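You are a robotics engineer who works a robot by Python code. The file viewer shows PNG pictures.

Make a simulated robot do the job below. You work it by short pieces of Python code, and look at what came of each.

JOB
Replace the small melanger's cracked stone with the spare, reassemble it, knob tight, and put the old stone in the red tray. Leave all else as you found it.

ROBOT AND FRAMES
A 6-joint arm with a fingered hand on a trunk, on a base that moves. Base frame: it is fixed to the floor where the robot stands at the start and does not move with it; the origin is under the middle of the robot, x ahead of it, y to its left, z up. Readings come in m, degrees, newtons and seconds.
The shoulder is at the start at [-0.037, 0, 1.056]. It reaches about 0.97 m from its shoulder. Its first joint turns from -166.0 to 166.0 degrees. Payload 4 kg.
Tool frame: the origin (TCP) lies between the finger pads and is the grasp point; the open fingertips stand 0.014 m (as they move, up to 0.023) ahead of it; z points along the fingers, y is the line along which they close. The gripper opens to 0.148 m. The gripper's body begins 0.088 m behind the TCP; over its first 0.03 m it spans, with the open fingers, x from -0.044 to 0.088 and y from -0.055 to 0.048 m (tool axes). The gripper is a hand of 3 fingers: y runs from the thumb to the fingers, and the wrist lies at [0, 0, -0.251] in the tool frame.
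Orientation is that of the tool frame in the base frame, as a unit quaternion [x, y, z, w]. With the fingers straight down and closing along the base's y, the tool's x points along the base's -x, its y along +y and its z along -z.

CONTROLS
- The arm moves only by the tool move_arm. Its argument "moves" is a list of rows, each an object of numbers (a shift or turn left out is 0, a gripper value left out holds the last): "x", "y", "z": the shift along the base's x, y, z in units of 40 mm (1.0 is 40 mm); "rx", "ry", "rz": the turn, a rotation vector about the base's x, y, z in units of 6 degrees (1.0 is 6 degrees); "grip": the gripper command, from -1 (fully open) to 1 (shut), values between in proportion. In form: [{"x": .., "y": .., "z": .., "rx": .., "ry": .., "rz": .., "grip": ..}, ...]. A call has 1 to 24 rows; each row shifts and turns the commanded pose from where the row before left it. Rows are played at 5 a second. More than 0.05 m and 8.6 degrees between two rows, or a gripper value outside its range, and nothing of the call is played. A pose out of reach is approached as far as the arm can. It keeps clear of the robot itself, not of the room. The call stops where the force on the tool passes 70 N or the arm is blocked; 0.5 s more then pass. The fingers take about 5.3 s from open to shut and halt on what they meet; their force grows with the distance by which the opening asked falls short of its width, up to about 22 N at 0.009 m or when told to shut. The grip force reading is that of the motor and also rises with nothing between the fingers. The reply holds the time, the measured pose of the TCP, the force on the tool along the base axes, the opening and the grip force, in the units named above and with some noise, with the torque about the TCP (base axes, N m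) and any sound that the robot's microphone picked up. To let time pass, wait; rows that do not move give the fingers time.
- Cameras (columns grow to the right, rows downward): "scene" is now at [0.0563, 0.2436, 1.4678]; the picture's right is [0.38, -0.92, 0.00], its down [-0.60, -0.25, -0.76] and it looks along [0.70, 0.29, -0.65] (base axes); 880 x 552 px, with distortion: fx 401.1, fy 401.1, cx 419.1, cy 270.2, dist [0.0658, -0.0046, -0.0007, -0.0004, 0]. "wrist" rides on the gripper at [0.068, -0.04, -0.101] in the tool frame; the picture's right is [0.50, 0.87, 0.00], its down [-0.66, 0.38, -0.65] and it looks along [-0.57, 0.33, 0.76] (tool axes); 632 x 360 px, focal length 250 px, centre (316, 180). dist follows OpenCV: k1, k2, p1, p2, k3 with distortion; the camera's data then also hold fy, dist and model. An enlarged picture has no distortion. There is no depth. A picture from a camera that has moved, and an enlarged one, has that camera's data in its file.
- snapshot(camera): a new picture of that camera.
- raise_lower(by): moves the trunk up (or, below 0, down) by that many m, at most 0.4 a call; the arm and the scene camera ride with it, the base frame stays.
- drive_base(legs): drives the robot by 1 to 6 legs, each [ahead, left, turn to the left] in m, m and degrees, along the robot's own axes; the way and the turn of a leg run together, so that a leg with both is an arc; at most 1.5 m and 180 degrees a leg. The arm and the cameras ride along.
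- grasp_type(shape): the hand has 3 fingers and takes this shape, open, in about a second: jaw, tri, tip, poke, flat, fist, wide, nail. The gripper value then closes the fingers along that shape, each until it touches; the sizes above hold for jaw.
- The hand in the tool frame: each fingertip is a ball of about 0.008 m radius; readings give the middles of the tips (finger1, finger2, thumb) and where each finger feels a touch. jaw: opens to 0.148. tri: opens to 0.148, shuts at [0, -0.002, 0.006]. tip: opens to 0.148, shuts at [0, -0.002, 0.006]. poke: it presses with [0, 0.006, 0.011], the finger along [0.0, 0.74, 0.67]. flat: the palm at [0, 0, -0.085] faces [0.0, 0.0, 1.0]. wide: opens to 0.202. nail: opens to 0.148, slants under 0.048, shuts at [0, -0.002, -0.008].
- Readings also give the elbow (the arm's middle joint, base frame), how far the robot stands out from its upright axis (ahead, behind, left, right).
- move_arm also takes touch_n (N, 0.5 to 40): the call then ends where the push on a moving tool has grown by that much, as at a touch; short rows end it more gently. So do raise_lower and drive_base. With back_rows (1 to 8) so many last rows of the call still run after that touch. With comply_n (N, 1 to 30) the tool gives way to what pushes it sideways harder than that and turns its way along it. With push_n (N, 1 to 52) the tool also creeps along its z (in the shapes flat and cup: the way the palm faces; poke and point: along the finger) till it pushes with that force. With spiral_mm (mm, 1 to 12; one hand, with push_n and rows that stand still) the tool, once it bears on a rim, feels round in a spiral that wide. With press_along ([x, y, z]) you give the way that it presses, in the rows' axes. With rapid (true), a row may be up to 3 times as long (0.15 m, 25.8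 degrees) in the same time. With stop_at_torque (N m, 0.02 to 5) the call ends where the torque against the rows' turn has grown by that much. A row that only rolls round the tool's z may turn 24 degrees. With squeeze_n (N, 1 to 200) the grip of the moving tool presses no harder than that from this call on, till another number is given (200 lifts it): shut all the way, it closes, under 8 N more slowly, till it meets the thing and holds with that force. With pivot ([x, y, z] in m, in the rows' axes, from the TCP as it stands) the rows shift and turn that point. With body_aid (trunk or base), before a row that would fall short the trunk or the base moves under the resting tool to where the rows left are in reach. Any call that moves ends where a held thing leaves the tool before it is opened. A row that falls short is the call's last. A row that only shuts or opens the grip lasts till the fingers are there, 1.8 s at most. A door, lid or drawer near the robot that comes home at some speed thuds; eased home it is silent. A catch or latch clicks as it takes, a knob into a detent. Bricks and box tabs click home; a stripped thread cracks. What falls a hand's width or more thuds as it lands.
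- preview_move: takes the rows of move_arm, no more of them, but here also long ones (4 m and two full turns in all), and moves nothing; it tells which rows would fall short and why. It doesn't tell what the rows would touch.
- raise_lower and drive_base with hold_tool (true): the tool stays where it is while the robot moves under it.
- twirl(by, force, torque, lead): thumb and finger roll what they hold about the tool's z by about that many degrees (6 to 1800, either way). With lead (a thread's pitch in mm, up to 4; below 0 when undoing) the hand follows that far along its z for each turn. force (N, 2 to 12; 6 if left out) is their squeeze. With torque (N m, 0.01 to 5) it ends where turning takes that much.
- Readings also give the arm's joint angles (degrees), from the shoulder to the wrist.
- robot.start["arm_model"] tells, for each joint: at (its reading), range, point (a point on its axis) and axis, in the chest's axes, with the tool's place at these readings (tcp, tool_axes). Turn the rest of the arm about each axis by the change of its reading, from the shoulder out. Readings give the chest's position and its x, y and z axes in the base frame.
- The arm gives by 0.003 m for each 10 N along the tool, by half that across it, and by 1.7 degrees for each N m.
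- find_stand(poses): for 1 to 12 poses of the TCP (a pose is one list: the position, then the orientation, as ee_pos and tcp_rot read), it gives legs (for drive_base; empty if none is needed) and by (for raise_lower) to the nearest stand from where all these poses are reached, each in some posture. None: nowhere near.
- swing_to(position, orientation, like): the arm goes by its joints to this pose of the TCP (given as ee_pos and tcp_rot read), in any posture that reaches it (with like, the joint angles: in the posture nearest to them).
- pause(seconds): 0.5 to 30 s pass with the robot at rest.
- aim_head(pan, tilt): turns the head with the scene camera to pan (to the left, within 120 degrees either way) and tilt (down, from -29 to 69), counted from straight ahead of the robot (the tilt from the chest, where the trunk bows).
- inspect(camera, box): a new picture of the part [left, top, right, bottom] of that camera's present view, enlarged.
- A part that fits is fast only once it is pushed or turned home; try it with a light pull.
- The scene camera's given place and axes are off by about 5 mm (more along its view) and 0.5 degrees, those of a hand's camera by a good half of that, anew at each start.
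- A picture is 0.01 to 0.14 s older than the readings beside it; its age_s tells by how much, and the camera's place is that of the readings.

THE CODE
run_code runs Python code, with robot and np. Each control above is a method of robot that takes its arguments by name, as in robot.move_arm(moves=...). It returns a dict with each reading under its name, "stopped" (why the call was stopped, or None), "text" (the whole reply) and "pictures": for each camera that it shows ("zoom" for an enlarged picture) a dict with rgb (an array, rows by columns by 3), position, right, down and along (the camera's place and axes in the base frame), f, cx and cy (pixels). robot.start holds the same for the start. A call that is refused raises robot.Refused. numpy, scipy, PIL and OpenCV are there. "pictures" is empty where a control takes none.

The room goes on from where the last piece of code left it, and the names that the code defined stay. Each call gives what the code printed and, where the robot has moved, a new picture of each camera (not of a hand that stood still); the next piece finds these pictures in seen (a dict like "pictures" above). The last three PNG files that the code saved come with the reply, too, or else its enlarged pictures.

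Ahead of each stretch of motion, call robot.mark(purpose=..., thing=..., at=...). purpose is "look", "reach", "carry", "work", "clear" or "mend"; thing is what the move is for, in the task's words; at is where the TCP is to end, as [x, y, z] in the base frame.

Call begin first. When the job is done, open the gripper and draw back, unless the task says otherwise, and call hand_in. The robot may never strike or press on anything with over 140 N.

Request:
begin()

```text
The code runs in /workdir/runs/start0.
clock: 0.0
ee_pos: [0.3084, 0.1538, 1.0569]
tcp_rot: [0.0, 1.0, 0.001, 0.0]
force: [0.3, -0.5, -0.3]
ft_torque: [-0.01, -0.01, 0.02]
finger_gap: 0.1479
grasp_force: 0.0
shape: jaw
fingertips: [[0.072, 0.0418, 0.0058], [-0.0706, 0.0414, 0.0058], [-0.0004, -0.0819, 0.0059]]
joint angles: [-27.5, -6.9, 0.0, 114.4, -5.2, 63.6, -60.5]
elbow: [0.0196, -0.0032, 1.427]
trunk travel left (down, up): [-0.208, 0.109]
robot x, y, heading: [-0.0001, 0.0017, 0.3]
stands out: [0.392, 0.307, 0.367, 0.26]
chest position: [-0.0659, 0.001, 1.0605]
chest axes: [[0.9844, 0.0, -0.1758], [0.0, 1.0, 0.0], [0.1758, 0.0, 0.9844]]
head pan, tilt: [22.6, 40.6]
at 0 s; pictures: scene, wrist
```

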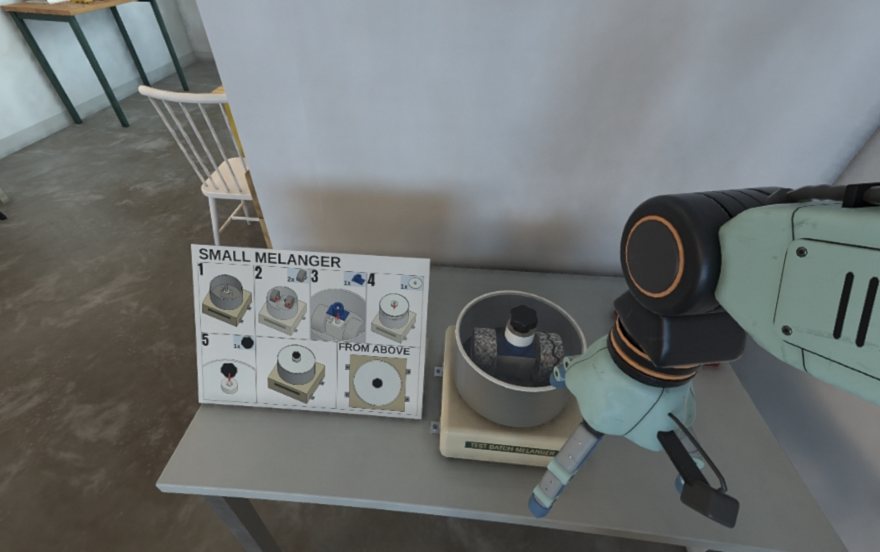

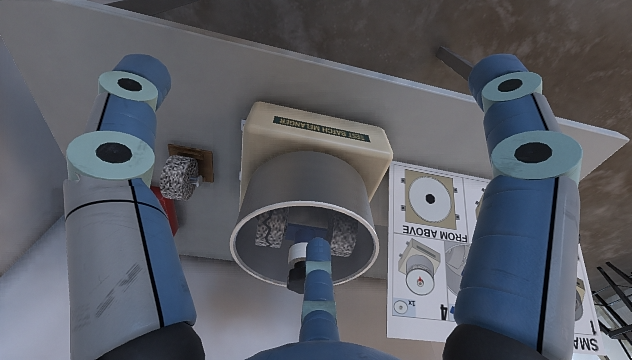

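```python
from PIL import Image
import cv2
def save(p,name,s=1):
    im=Image.fromarray(np.asarray(p['rgb']).astype(np.uint8))
    if s!=1: im=im.resize((int(im.width*s),int(im.height*s)),Image.LANCZOS)
    im.save(name)
r=robot.inspect(camera='scene',box=[185,235,440,425]); z1=r['pictures']['zoom']; save(z1,'a.png')
print(r['text'], z1['rgb'].shape)
r=robot.inspect(camera='scene',box=[425,280,605,470]); z2=r['pictures']['zoom']; save(z2,'b.png')
r=robot.inspect(camera='wrist',box=[130,90,400,300]); z3=r['pictures']['zoom']; save(z3,'c.png')
print(robot.start.keys()); print(robot.start['arm_model'])
print({k:v for k,v in z2.items() if k!='rgb'})
print({k:v for k,v in robot.start['pictures']['scene'].items() if k!='rgb'})
```

```text
2.91 times; it has an f, cx and cy of its own (548, 880, 3)
dict_keys(['stopped', 'text', 'clock', 'ee_pos', 'tcp_rot', 'force', 'ft_torque', 'finger_gap', 'grasp_force', 'shape', 'fingertips', 'joint angles', 'elbow', 'trunk travel left (down, up)', 'robot x, y, heading', 'stands out', 'chest position', 'chest axes', 'head pan, tilt', 'pictures', 'arm_model'])
{'at': [-27.51, -6.88, 0.0, 114.35, -5.21, 63.62, -60.54], 'range': [[-164.0, 164.0], [-84.0, 118.0], [0.0, 0.0], [2.0, 147.0], [-164.0, 164.0], [-115.0, 115.0], [-172.0, 172.0]], 'point': [[0.03, 0.0, -0.1675], [0.03, 0.0, 0.0], [0.0181, -0.0062, 0.1115], [0.0237, -0.0033, 0.3763], [0.1274, 0.0507, 0.3793], [0.3262, 0.1542, 0.3088], [0.3385, 0.1542, 0.2398]], 'axis': [[0.0, 0.0, -1.0], [-0.4618, 0.887, 0.0], [0.0, 0.0, 0.0], [-0.4618, 0.887, 0.0], [0.846, 0.4405, -0.3003], [-0.4841, 0.8707, -0.0865], [0.1758, -0.0001, -0.9844]], 'slides': [False, False, False, False, False, False, False], 'tcp': [0.3703, 0.1542, 0.062], 'tool_axes': [[-0.9844, 0.0, -0.1758], [0.0, 1.0, -0.0001], [0.1758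, -0.0001, -0.9844]]}
{'position': array([0.0563, 0.2436, 1.4678]), 'right': array([ 0.3848, -0.923 ,  0.    ]), 'down': array([-0.6004, -0.2503, -0.7595]), 'along': array([ 0.701 ,  0.2923, -0.6505]), 'f': 1174.8, 'cx': 162.5, 'cy': -28.6, 'age_s': 0.086}
{'position': array([0.0563, 0.2436, 1.4678]), 'right': array([ 0.3848, -0.923 ,  0.    ]), 'down': array([-0.6004, -0.2503, -0.7595]), 'along': array([ 0.701 ,  0.2923, -0.6505]), 'f': 401.1, 'cx': 419.1, 'cy': 270.2, 'fy': 401.1, 'dist': array([ 0.0658, -0.0046, -0.0007, -0.0004,  0.    ]), 'model': 'radial', 'age_s': 0.086}
at 0 s; pictures: a.png, b.png, c.png
```

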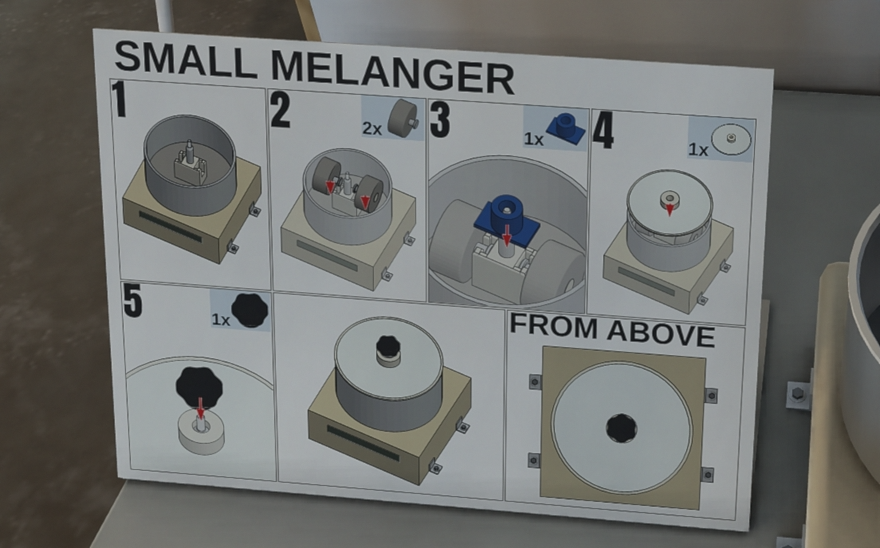

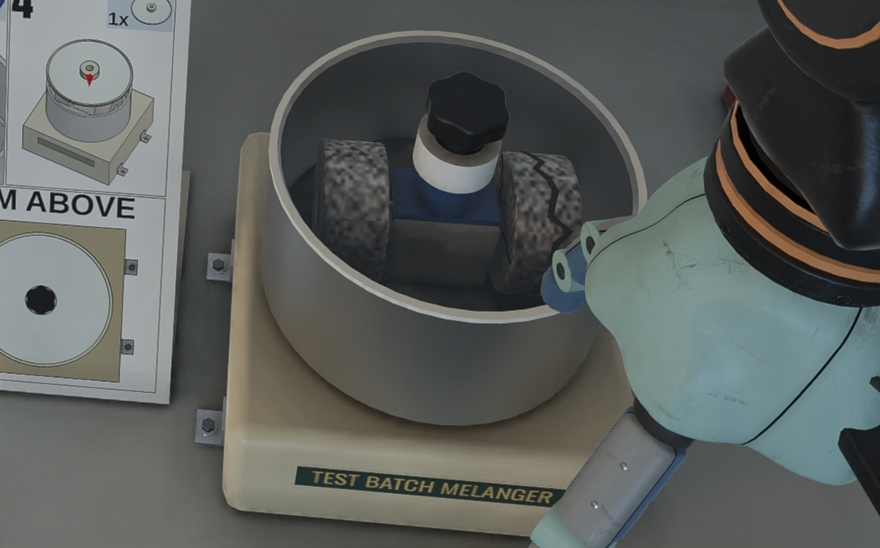

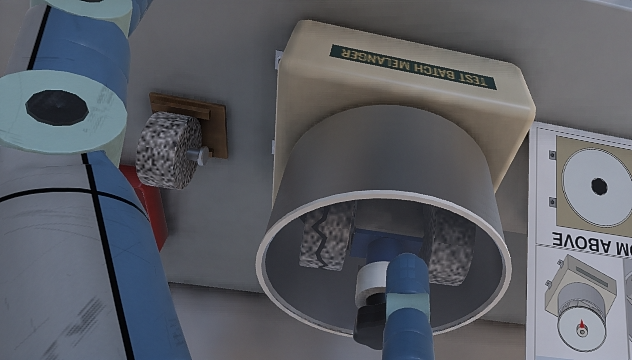

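```python
for n,b in zip('abc',([195,262,310,337],[305,265,372,342],[198,335,290,405])):
    r=robot.inspect(camera='scene',box=b); save(r['pictures']['zoom'],n+'.png',1.5)
```

```text
at 0 s; pictures: a.png, b.png, c.png
```

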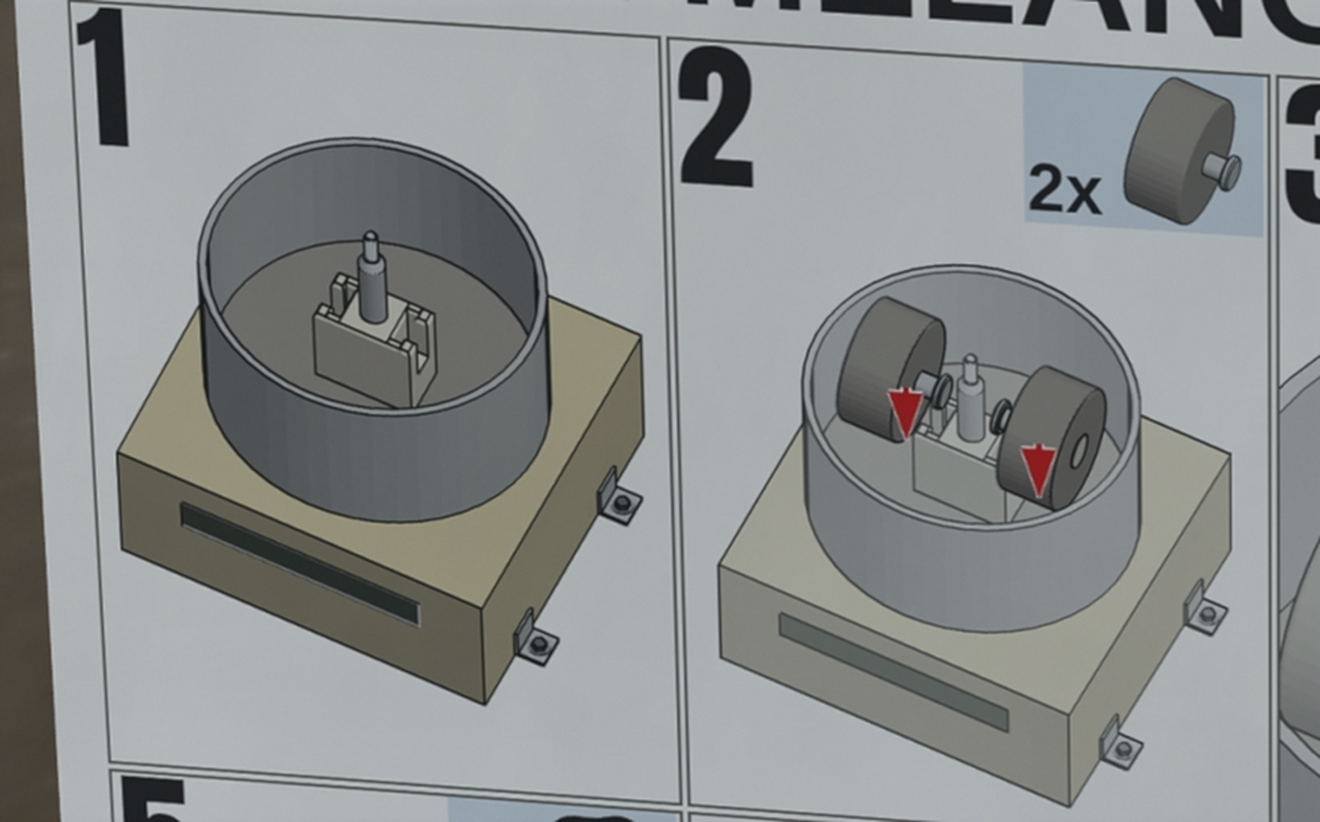

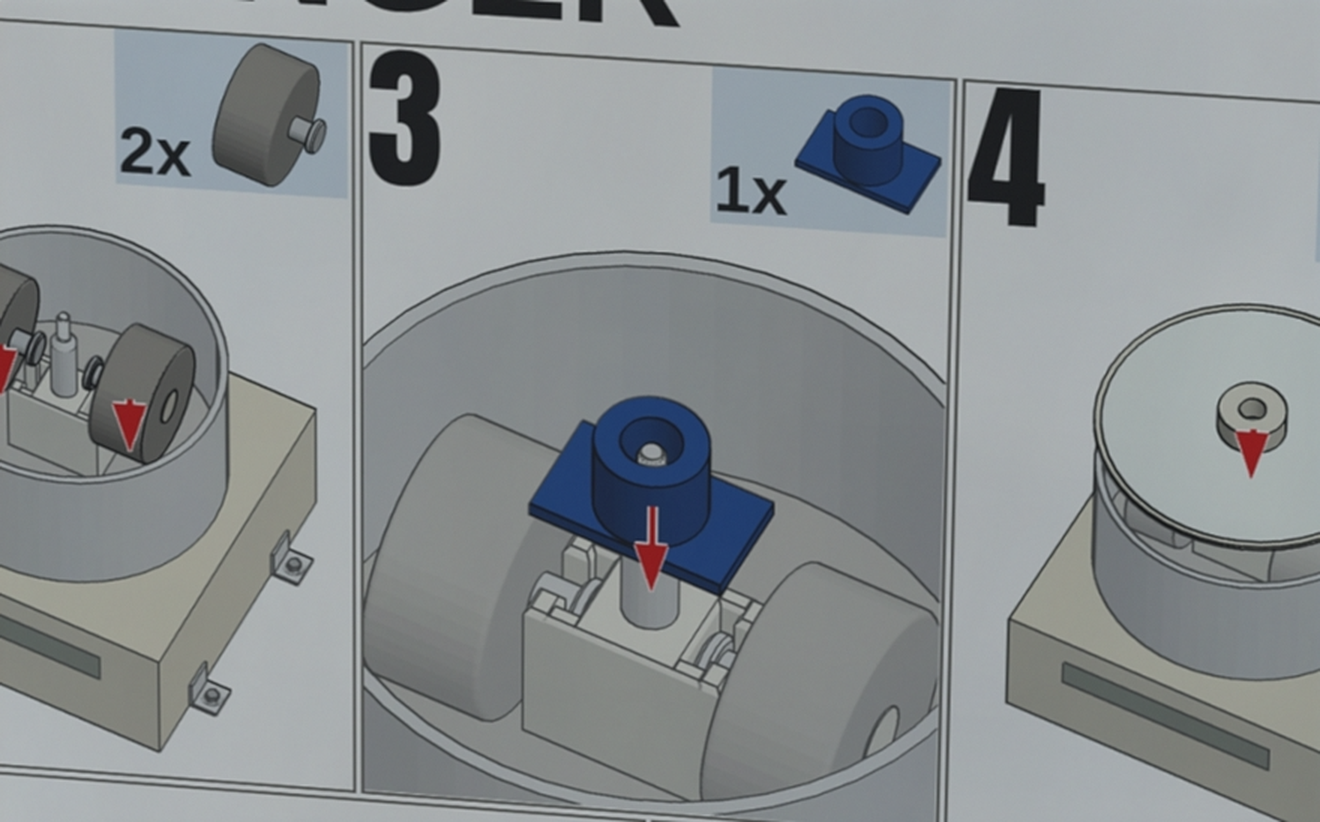

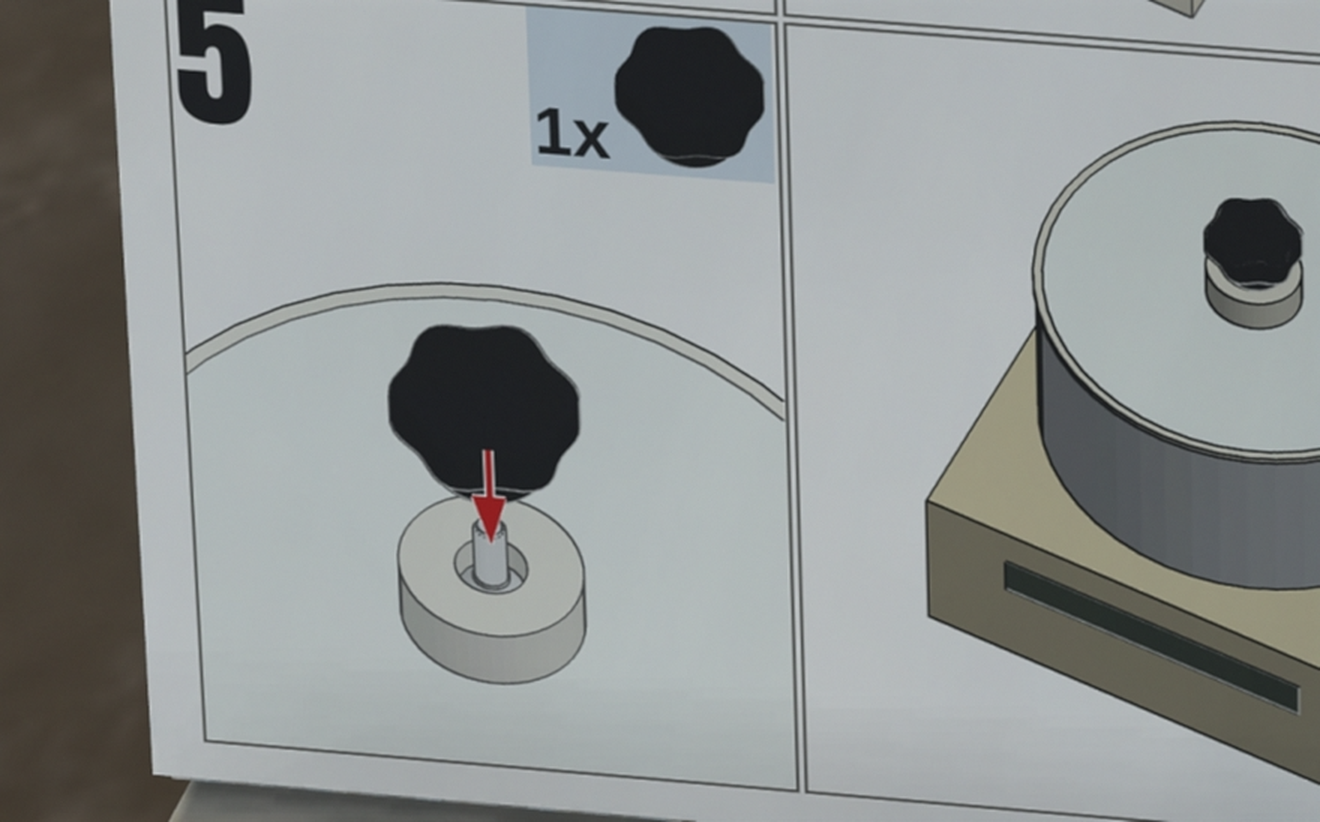

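```python
S0=robot.inspect(camera='scene',box=[447,285,595,400])['pictures']['zoom']; save(S0,'a.png',2)
W0=robot.inspect(camera='wrist',box=[222,190,390,300])['pictures']['zoom']; save(W0,'b.png',2.5)
W1=robot.inspect(camera='wrist',box=[140,135,240,205])['pictures']['zoom']; save(W1,'c.png',2)
for p in (S0,W0,W1): print({k:v for k,v in p.items() if k!='rgb'})
```

```text
{'position': array([0.0563, 0.2436, 1.4678]), 'right': array([ 0.3848, -0.923 ,  0.    ]), 'down': array([-0.6004, -0.2503, -0.7595]), 'along': array([ 0.701 ,  0.2923, -0.6505]), 'f': 1923.9, 'cx': -43.6, 'cy': -70.6, 'age_s': 0.086}
{'position': array([0.2415, 0.1145, 1.1583]), 'right': array([-0.5   ,  0.866 , -0.0016]), 'down': array([0.6552, 0.3795, 0.6531]), 'along': array([ 0.5663,  0.3255, -0.7572]), 'f': 818.1, 'cx': 348.7, 'cy': -32.7, 'age_s': 0.085}
{'position': array([0.2415, 0.1145, 1.1583]), 'right': array([-0.5   ,  0.866 , -0.0016]), 'down': array([0.6552, 0.3795, 0.6531]), 'along': array([ 0.5663,  0.3255, -0.7572]), 'f': 1285.5, 'cx': 964.0, 'cy': 231.4, 'age_s': 0.085}
at 0 s; pictures: a.png, b.png, c.png
```

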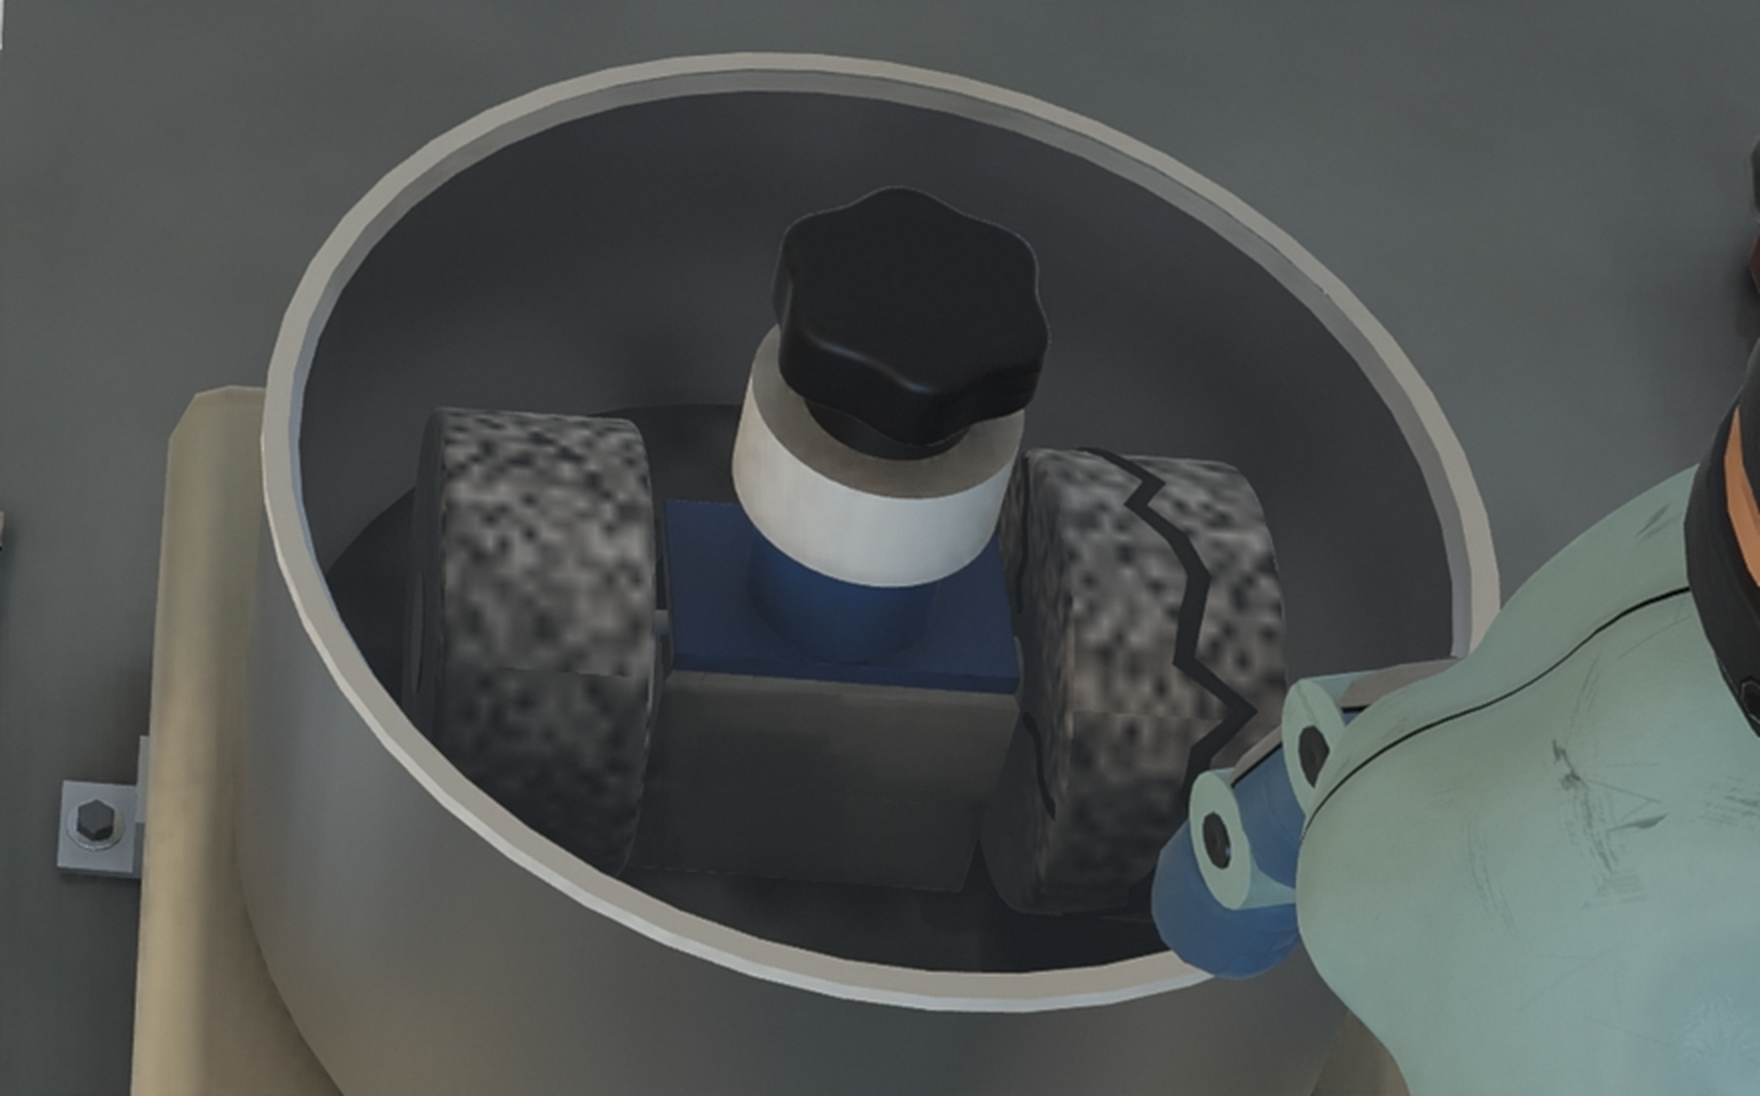

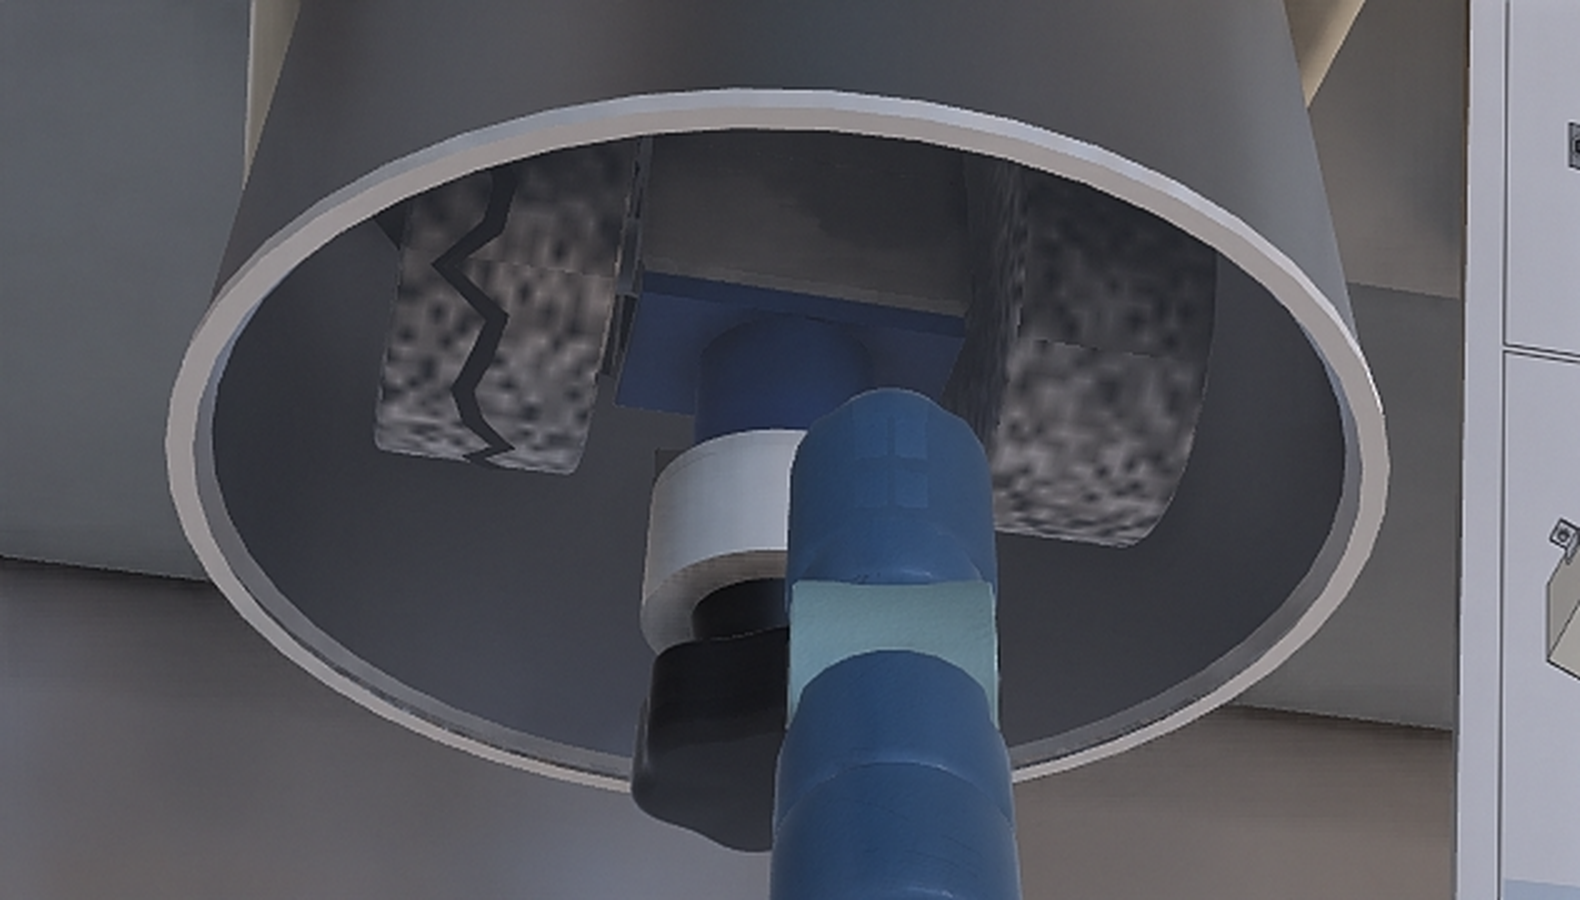

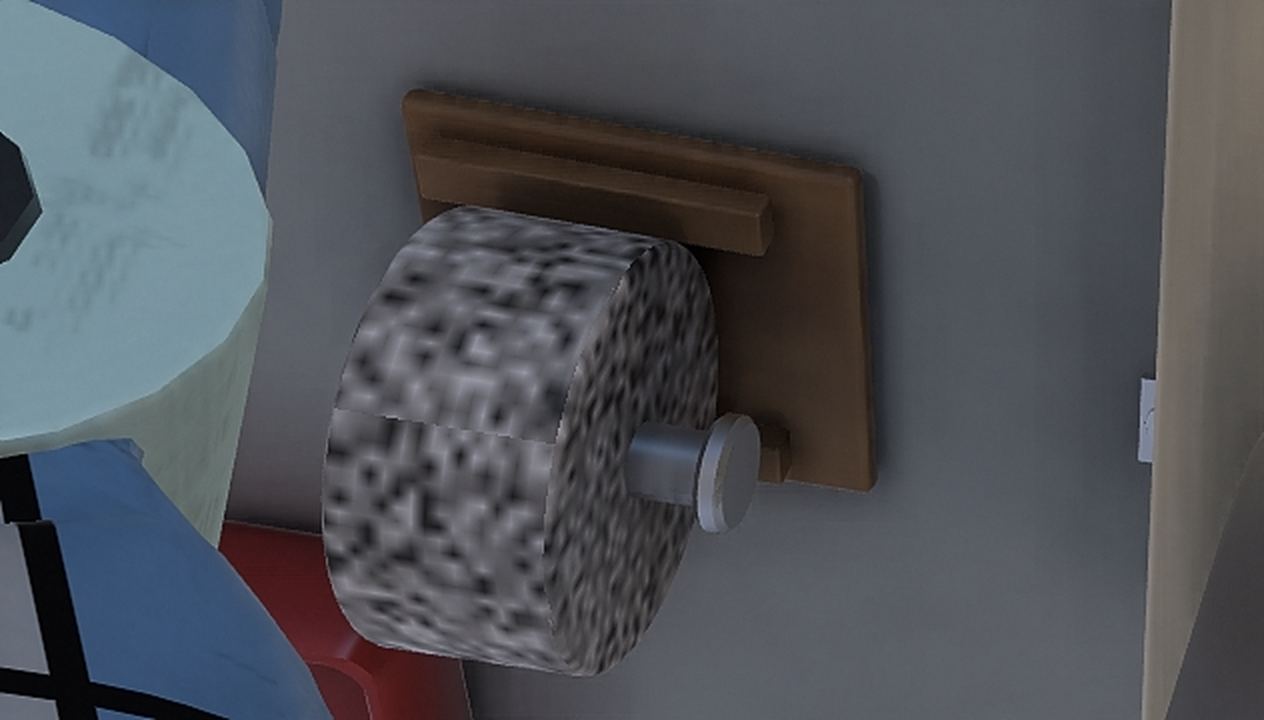

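```python
from scipy.spatial.transform import Rotation as Rot
from scipy.optimize import least_squares
np.set_printoptions(precision=4,suppress=True)
def ray(p,uv,s=1):
    u=(uv[0]+.5)/s-.5 if s!=1 else uv[0]; v=(uv[1]+.5)/s-.5 if s!=1 else uv[1]
    x=(u-p['cx'])/p['f']; y=(v-p['cy'])/p.get('fy',p['f'])
    if 'dist' in p:
        q=cv2.undistortPoints(np.array([[[x,y]]],float),np.eye(3),np.array(p['dist'],float)); x,y=q[0,0]
    d=x*np.array(p['right'])+y*np.array(p['down'])+np.array(p['along'])
    return np.array(p['position'],float),d/np.linalg.norm(d)
def proj(p,P,s=1):
    P=np.atleast_2d(P)-p['position']
    c=np.stack([P@p['right'],P@p['down'],P@p['along']],1)
    x=c[:,0]/c[:,2]; y=c[:,1]/c[:,2]
    if 'dist' in p:
        k1,k2,p1,p2,k3=p['dist']; r2=x*x+y*y; k=1+k1*r2+k2*r2**2+k3*r2**3
        x,y=x*k+2*p1*x*y+p2*(r2+2*x*x), y*k+p1*(r2+2*y*y)+2*p2*x*y
    uv=np.stack([x*p['f']+p['cx'],y*p.get('fy',p['f'])+p['cy']],1)
    return (uv+.5)*s-.5
def tri(*rs):
    A=np.zeros((3,3));b=np.zeros(3)
    for o,d in rs:
        M=np.eye(3)-np.outer(d,d);A+=M;b+=M@o
    P=np.linalg.solve(A,b)
    return P,[round(float(np.linalg.norm(np.cross(P-o,d))),4) for o,d in rs]
def onz(p,uv,z,s=1):
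    o,d=ray(p,uv,s); return o+d*(z-o[2])/d[2]
for n,a,b in [('kl',(671,670),(966,317)),('kr',(1016,695),(645,270)),('krt',(1018,680),(641,290)),('c1',(1255,710),(433,264)),('c2',(1175,662),(510,316)),('c3',(1209,575),(450,390))]:
    print(n,*tri(ray(S0,a,2),ray(W0,b,2.5)))
rimS=[(775,52),(560,82),(400,165),(300,283),(262,440),(1100,116),(1300,245),(1440,420),(1497,570),(1000,1000),(800,975),(600,890),(400,735)]
rimW=[(166,440),(200,572),(330,692),(480,757),(600,786),(1100,760),(1240,706),(1350,590),(1389,460),(760,106),(500,143),(1050,148),(1250,252),(280,264)]
def res(x):
    o=[]
    for p,pts,s in ((S0,rimS,2),(W0,rimW,2.5)):
        for uv in pts: o.append(np.linalg.norm(onz(p,uv,x[2],s)[:2]-x[:2])-x[3])
    return o
f=least_squares(res,[.5,.28,.95,.1]); print(f.x,np.round(f.fun*1000,1))
# table / label corners
z2s=[(298,466),(295,484)]; z3s=[(496,90),(494,77)]
for a,b in zip(z2s,z3s): print('label',*tri(ray(z2,a),ray(z3,b)))
sc=robot.start['pictures']['scene']; wr=robot.start['pictures']['wrist']
print('table corner',*tri(ray(sc,(157,484)),ray(wr,(630,139))))
print('card corner',*tri(ray(z2,(170,404)),ray(z3,(533,122))))
```

```text
kl [0.4987 0.2829 0.9165] [0.0001, 0.0001]
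kr [0.518  0.2255 0.9152] [0.0002, 0.0002]
krt [0.5187 0.2257 0.9189] [0.0006, 0.0006]
c1 [0.5206 0.1873 0.9276] [0.0005, 0.0005]
c2 [0.5201 0.2022 0.9336] [0.0002, 0.0002]
c3 [0.5379 0.1996 0.9384] [0.0008, 0.0008]
[0.5224 0.2586 0.9561 0.1046] [-0.3 -0.   0.   0.3  0.5  0.5 -1.6 -2.8 -1.3  0.2  0.3 -1.2 -1.3  1.6
  2.5  1.9  0.1 -1.2 -0.9  2.3 -0.5 -0.1  1.3  0.8  0.9 -0.8 -1. ]
label [0.3867 0.2975 0.8153] [0.0008, 0.0008]
label [0.3847 0.2973 0.7961] [0.0015, 0.0015]
table corner [0.1613 0.76   0.7448] [0.0007, 0.0007]
card corner [0.4233 0.3915 0.7587] [0.0006, 0.0006]
at 0 s; pictures: none, as the robot has not moved
```

```python
def ortho(p,z,x0,x1,y0,y1,res=0.001,grid=0.1):
    xs=np.arange(x1,x0,-res); ys=np.arange(y1,y0,-res)
    X,Y=np.meshgrid(xs,ys,indexing='ij')
    P=np.stack([X.ravel(),Y.ravel(),np.full(X.size,z)],1)
    uv=proj(p,P); behind=((P-p['position'])@p['along'])<0.02; uv[behind]=-10
    im=cv2.remap(np.asarray(p['rgb']).astype(np.uint8),uv[:,0].reshape(X.shape).astype(np.float32),uv[:,1].reshape(X.shape).astype(np.float32),cv2.INTER_CUBIC)
    if grid:
        for x in np.arange(np.ceil(x0/grid)*grid,x1,grid):
            r=int(round((x1-x)/res)); cv2.line(im,(0,r),(im.shape[1],r),(255,255,0),1); cv2.putText(im,'%.2f'%x,(2,r-2),0,.45,(255,255,0))
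        for y in np.arange(np.ceil(y0/grid)*grid,y1,grid):
            c=int(round((y1-y)/res)); cv2.line(im,(c,0),(c,im.shape[0]),(255,255,0),1); cv2.putText(im,'%.2f'%y,(c+2,12),0,.45,(255,255,0))
    return im
Image.fromarray(ortho(sc,.75,0.05,1.0,-.5,.9)).save('a.png')
Image.fromarray(ortho(wr,.75,0.05,1.0,-.5,.9)).save('b.png')
def circ(c,r,n=90,ax=None):
    t=np.linspace(0,2*np.pi,n)
    if ax is None: a,b=np.array([1,0,0.]),np.array([0,1,0.])
    else:
        ax=np.array(ax,float); a=np.cross(ax,[0,0,1.]); a/=np.linalg.norm(a); b=np.cross(ax,a); b/=np.linalg.norm(b)
    return np.array(c)+r*(np.outer(np.cos(t),a)+np.outer(np.sin(t),b))
def overlay(p,curves,name,s=2,gain=1):
    im=np.asarray(p['rgb']).astype(float)
    im=(255*(im/255)**(1/gain)).astype(np.uint8)
    im=cv2.resize(im,None,fx=s,fy=s,interpolation=cv2.INTER_CUBIC)
    cols=[(255,0,0),(0,255,0),(255,255,0),(0,255,255),(255,0,255),(255,128,0)]
    for i,c in enumerate(curves):
        uv=proj(p,c,s); cv2.polylines(im,[np.round(uv*16).astype(np.int32)],False,cols[i%6],1,cv2.LINE_AA,4)
    Image.fromarray(im).save(name)
def onaxis(p,uv,c,s=1):
    return tri(ray(p,uv,s),(np.array([c[0],c[1],0.]),np.array([0,0,1.])))
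for uv in [(671,655),(1018,680),(664,501)]: print(onz(S0,uv,0.919,2))
for uv in [(641,290),(966,335),(615,405)]: print(onz(W0,uv,0.919,2.5))
C=np.array([.5245,.2597])
print('knob top',onaxis(S0,(912,287),C,2))
print('hub top',onaxis(S0,(886,398),C,2))
print('hub bot',onaxis(S0,(869,483),C,2))
print('keeper boss bot',onaxis(S0,(841,585),C,2))
cv=[circ([*C,.956],.1046),circ([*C,1.008],.022),circ([*C,.979],.023),circ([*C,.956],.023),circ([*C,.919],.016)]
overlay(S0,cv,'c.png')
```

```text
[0.4998 0.2835 0.919 ]
[0.5179 0.226  0.919 ]
[0.5336 0.2934 0.919 ]
[0.5195 0.2255 0.919 ]
[0.5008 0.284  0.919 ]
[0.5536 0.2364 0.919 ]
knob top (array([0.5245, 0.2596, 0.9991]), [0.0001, 0.0001])
hub top (array([0.5245, 0.2595, 0.9717]), [0.0002, 0.0002])
hub bot (array([0.5245, 0.2592, 0.9498]), [0.0005, 0.0005])
keeper boss bot (array([0.5245, 0.2594, 0.9217]), [0.0003, 0.0003])
at 0 s; pictures: a.png, b.png, c.png
```

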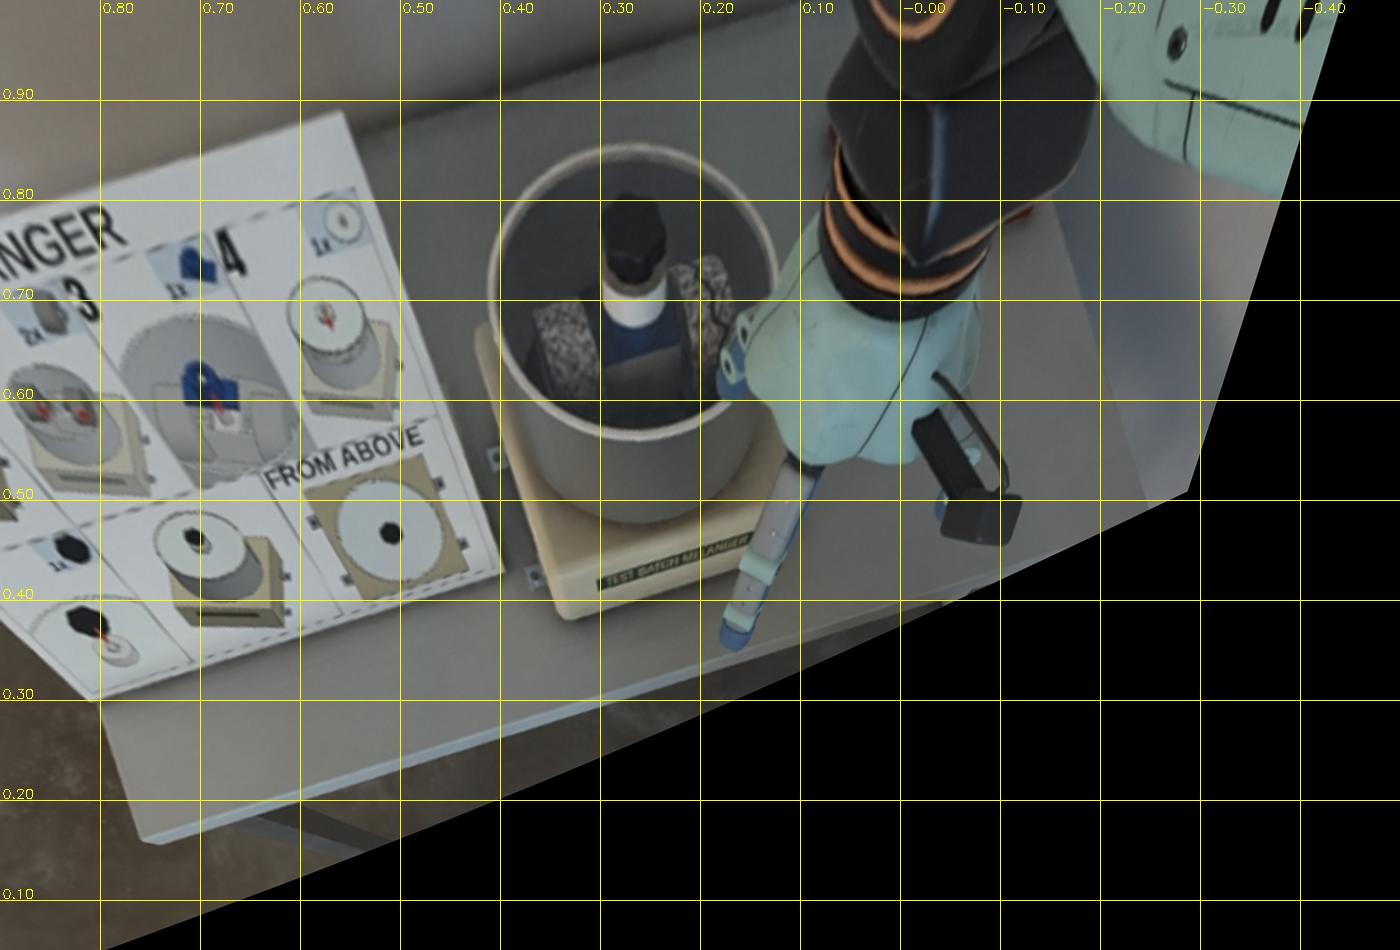

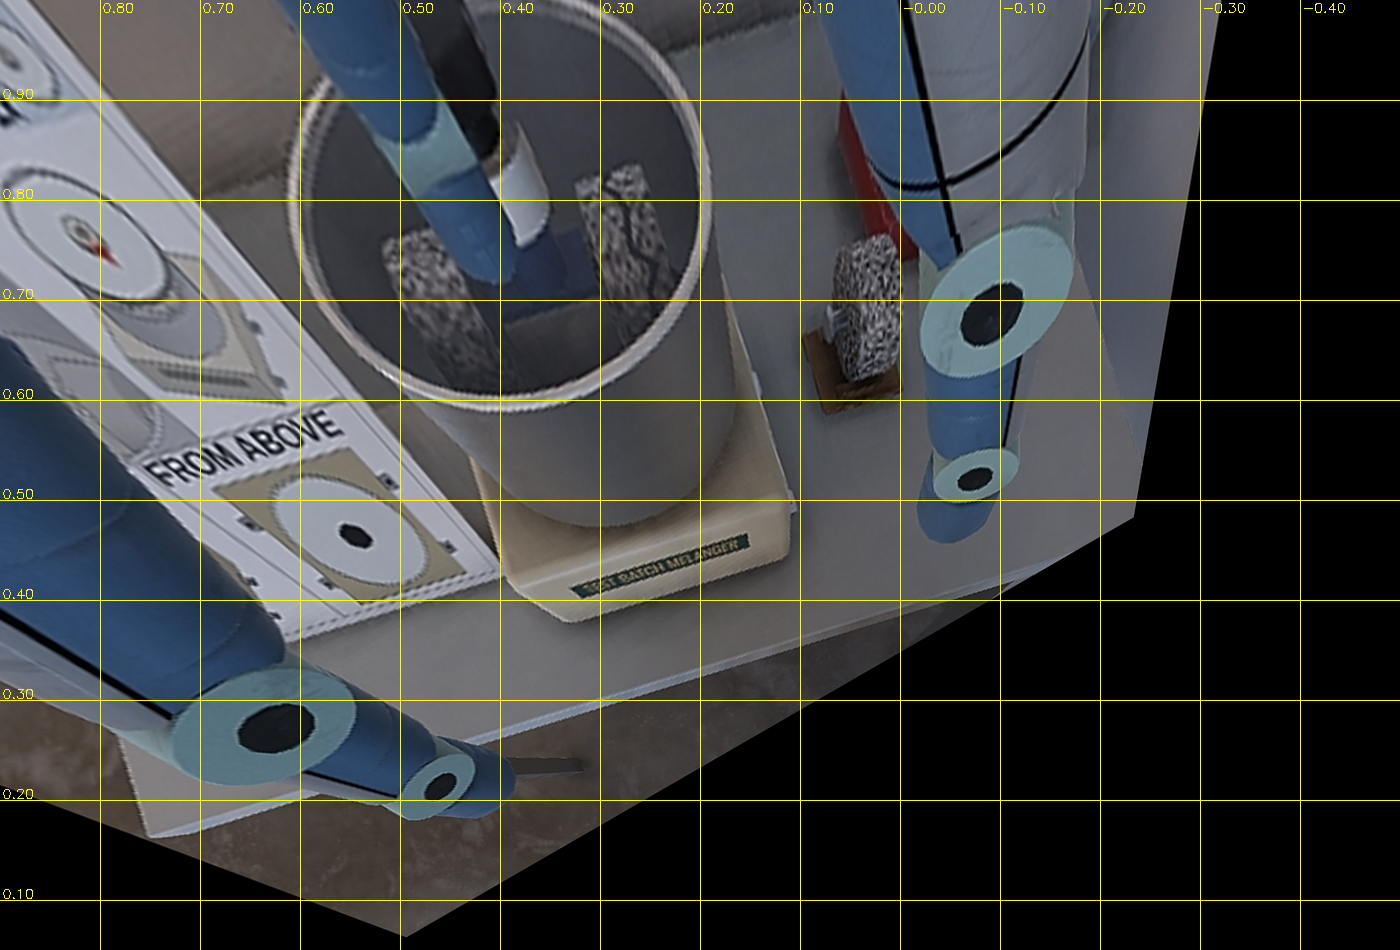

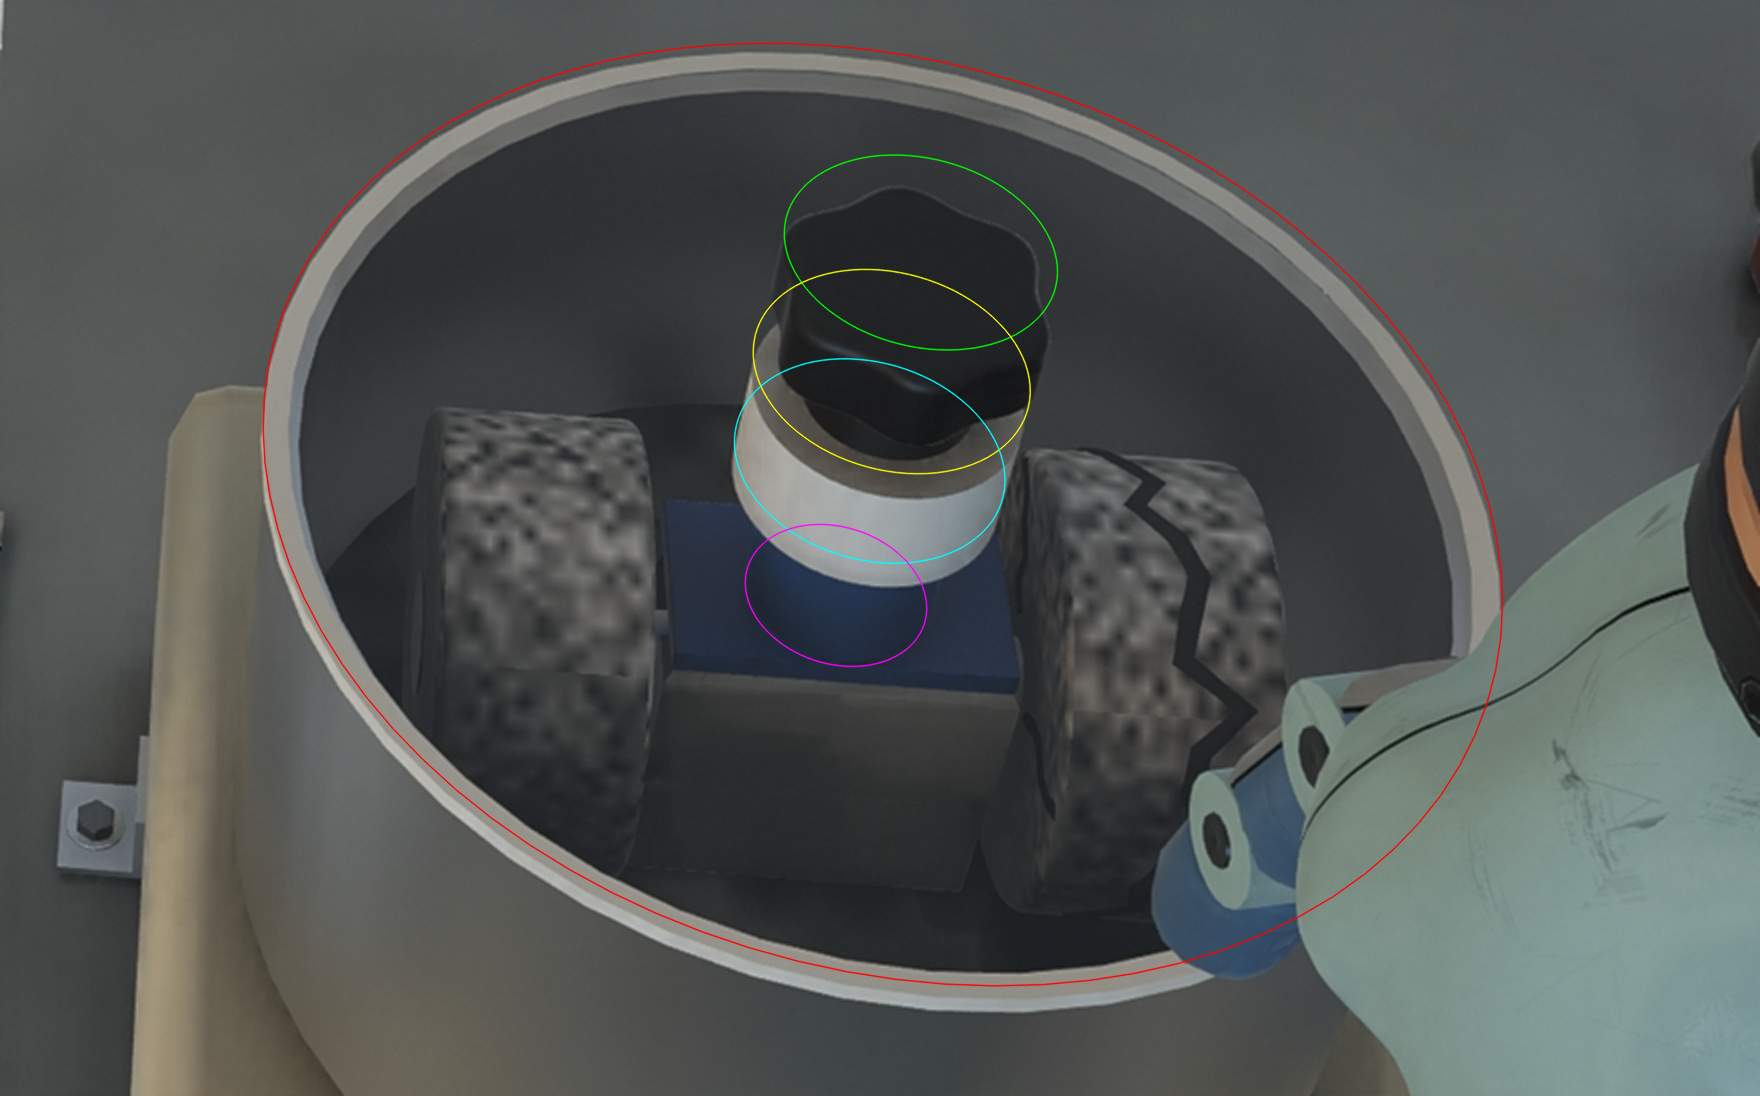

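```python
Image.fromarray((255*(ortho(S0,.998,.49,.56,.225,.295,res=0.0001,grid=0.01)/255.)**.5).astype(np.uint8)).save('a.png')
R0=Rot.from_quat([0,1,0,0])
def RZ(d): return Rot.from_euler('z',d,degrees=True)*R0
last=robot.start
def yaw_of(q):
    m=(Rot.from_quat(q)*R0.inv()).as_matrix(); return np.degrees(np.arctan2(m[1,0],m[0,0]))
def G(gap): return float(np.clip(1-gap/0.074,-1,1))
def rows_of(P,RV,grip=None):
    out=[]
    for i,(d,w) in enumerate(zip(P,RV)):
        r=dict(x=float(d[0]/.04),y=float(d[1]/.04),z=float(d[2]/.04),rx=float(w[0]/6),ry=float(w[1]/6),rz=float(w[2]/6))
        if grip is not None: r['grip']=float(grip[i] if np.ndim(grip) else grip)
        out.append(r)
    return out
def prof(n,e=3):
    w=np.array([min(1,(i+1)/(e+1),(n-i)/(e+1)) for i in range(n)]); return np.r_[0,np.cumsum(w)/w.sum()]
def path(pts,n,dyaw=0,grip=None,rad=0.03,e=3,yawspan=(0,1)):
    pts=[np.array(p,float) for p in pts]; L=[pts[0]]
    for a,b,c in zip(pts,pts[1:],pts[2:]):
        la,lc=np.linalg.norm(a-b),np.linalg.norm(c-b)
        p0=b+(a-b)/la*min(rad,la/2); p1=b+(c-b)/lc*min(rad,lc/2)
        for t in np.linspace(0,1,12): L.append((1-t)**2*p0+2*t*(1-t)*b+t*t*p1)
    L.append(pts[-1]); L=np.array(L); s=np.r_[0,np.cumsum(np.linalg.norm(np.diff(L,axis=0),axis=1)+1e-9)]
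    f=prof(n,e); Q=np.stack([np.interp(f*s[-1],s,L[:,k]) for k in range(3)],1)
    fy=np.clip((f-yawspan[0])/(yawspan[1]-yawspan[0]),0,1)
    return rows_of(np.diff(Q,axis=0),np.outer(np.diff(fy),[0,0,dyaw]),grip)
def show(r):
    print({k:(np.round(r[k],4).tolist() if isinstance(r[k],(list,np.ndarray)) and not any(isinstance(x,str) for x in r[k]) else r[k]) for k in r if k in('stopped','clock','ee_pos','force','ft_torque','finger_gap','grasp_force','joint angles')},'yaw %.1f'%yaw_of(r['tcp_rot']))
def mv(rows,full=False,**kw):
    global last
    last=robot.move_arm(moves=rows,**kw)
    print(last['text']) if full else show(last)
    return last
def pos(): return np.array(last['ee_pos'],float)
def tips(r=None):
    r=r or last; return np.array(r['ee_pos'])+Rot.from_quat(r['tcp_rot']).apply(np.array(r['fingertips']))
rows=path([pos(),[*C,1.045]],24,-180,G(.066),e=2)
print(robot.preview_move(moves=rows)['text'])
```

```text
every row is in reach
fingertips at the last pose, as now bent (base frame): [[0.596, 0.219, 1.04], [0.454, 0.219, 1.04], [0.525, 0.342, 1.04]]
at 0 s; pictures: scene, wrist, a.png
```

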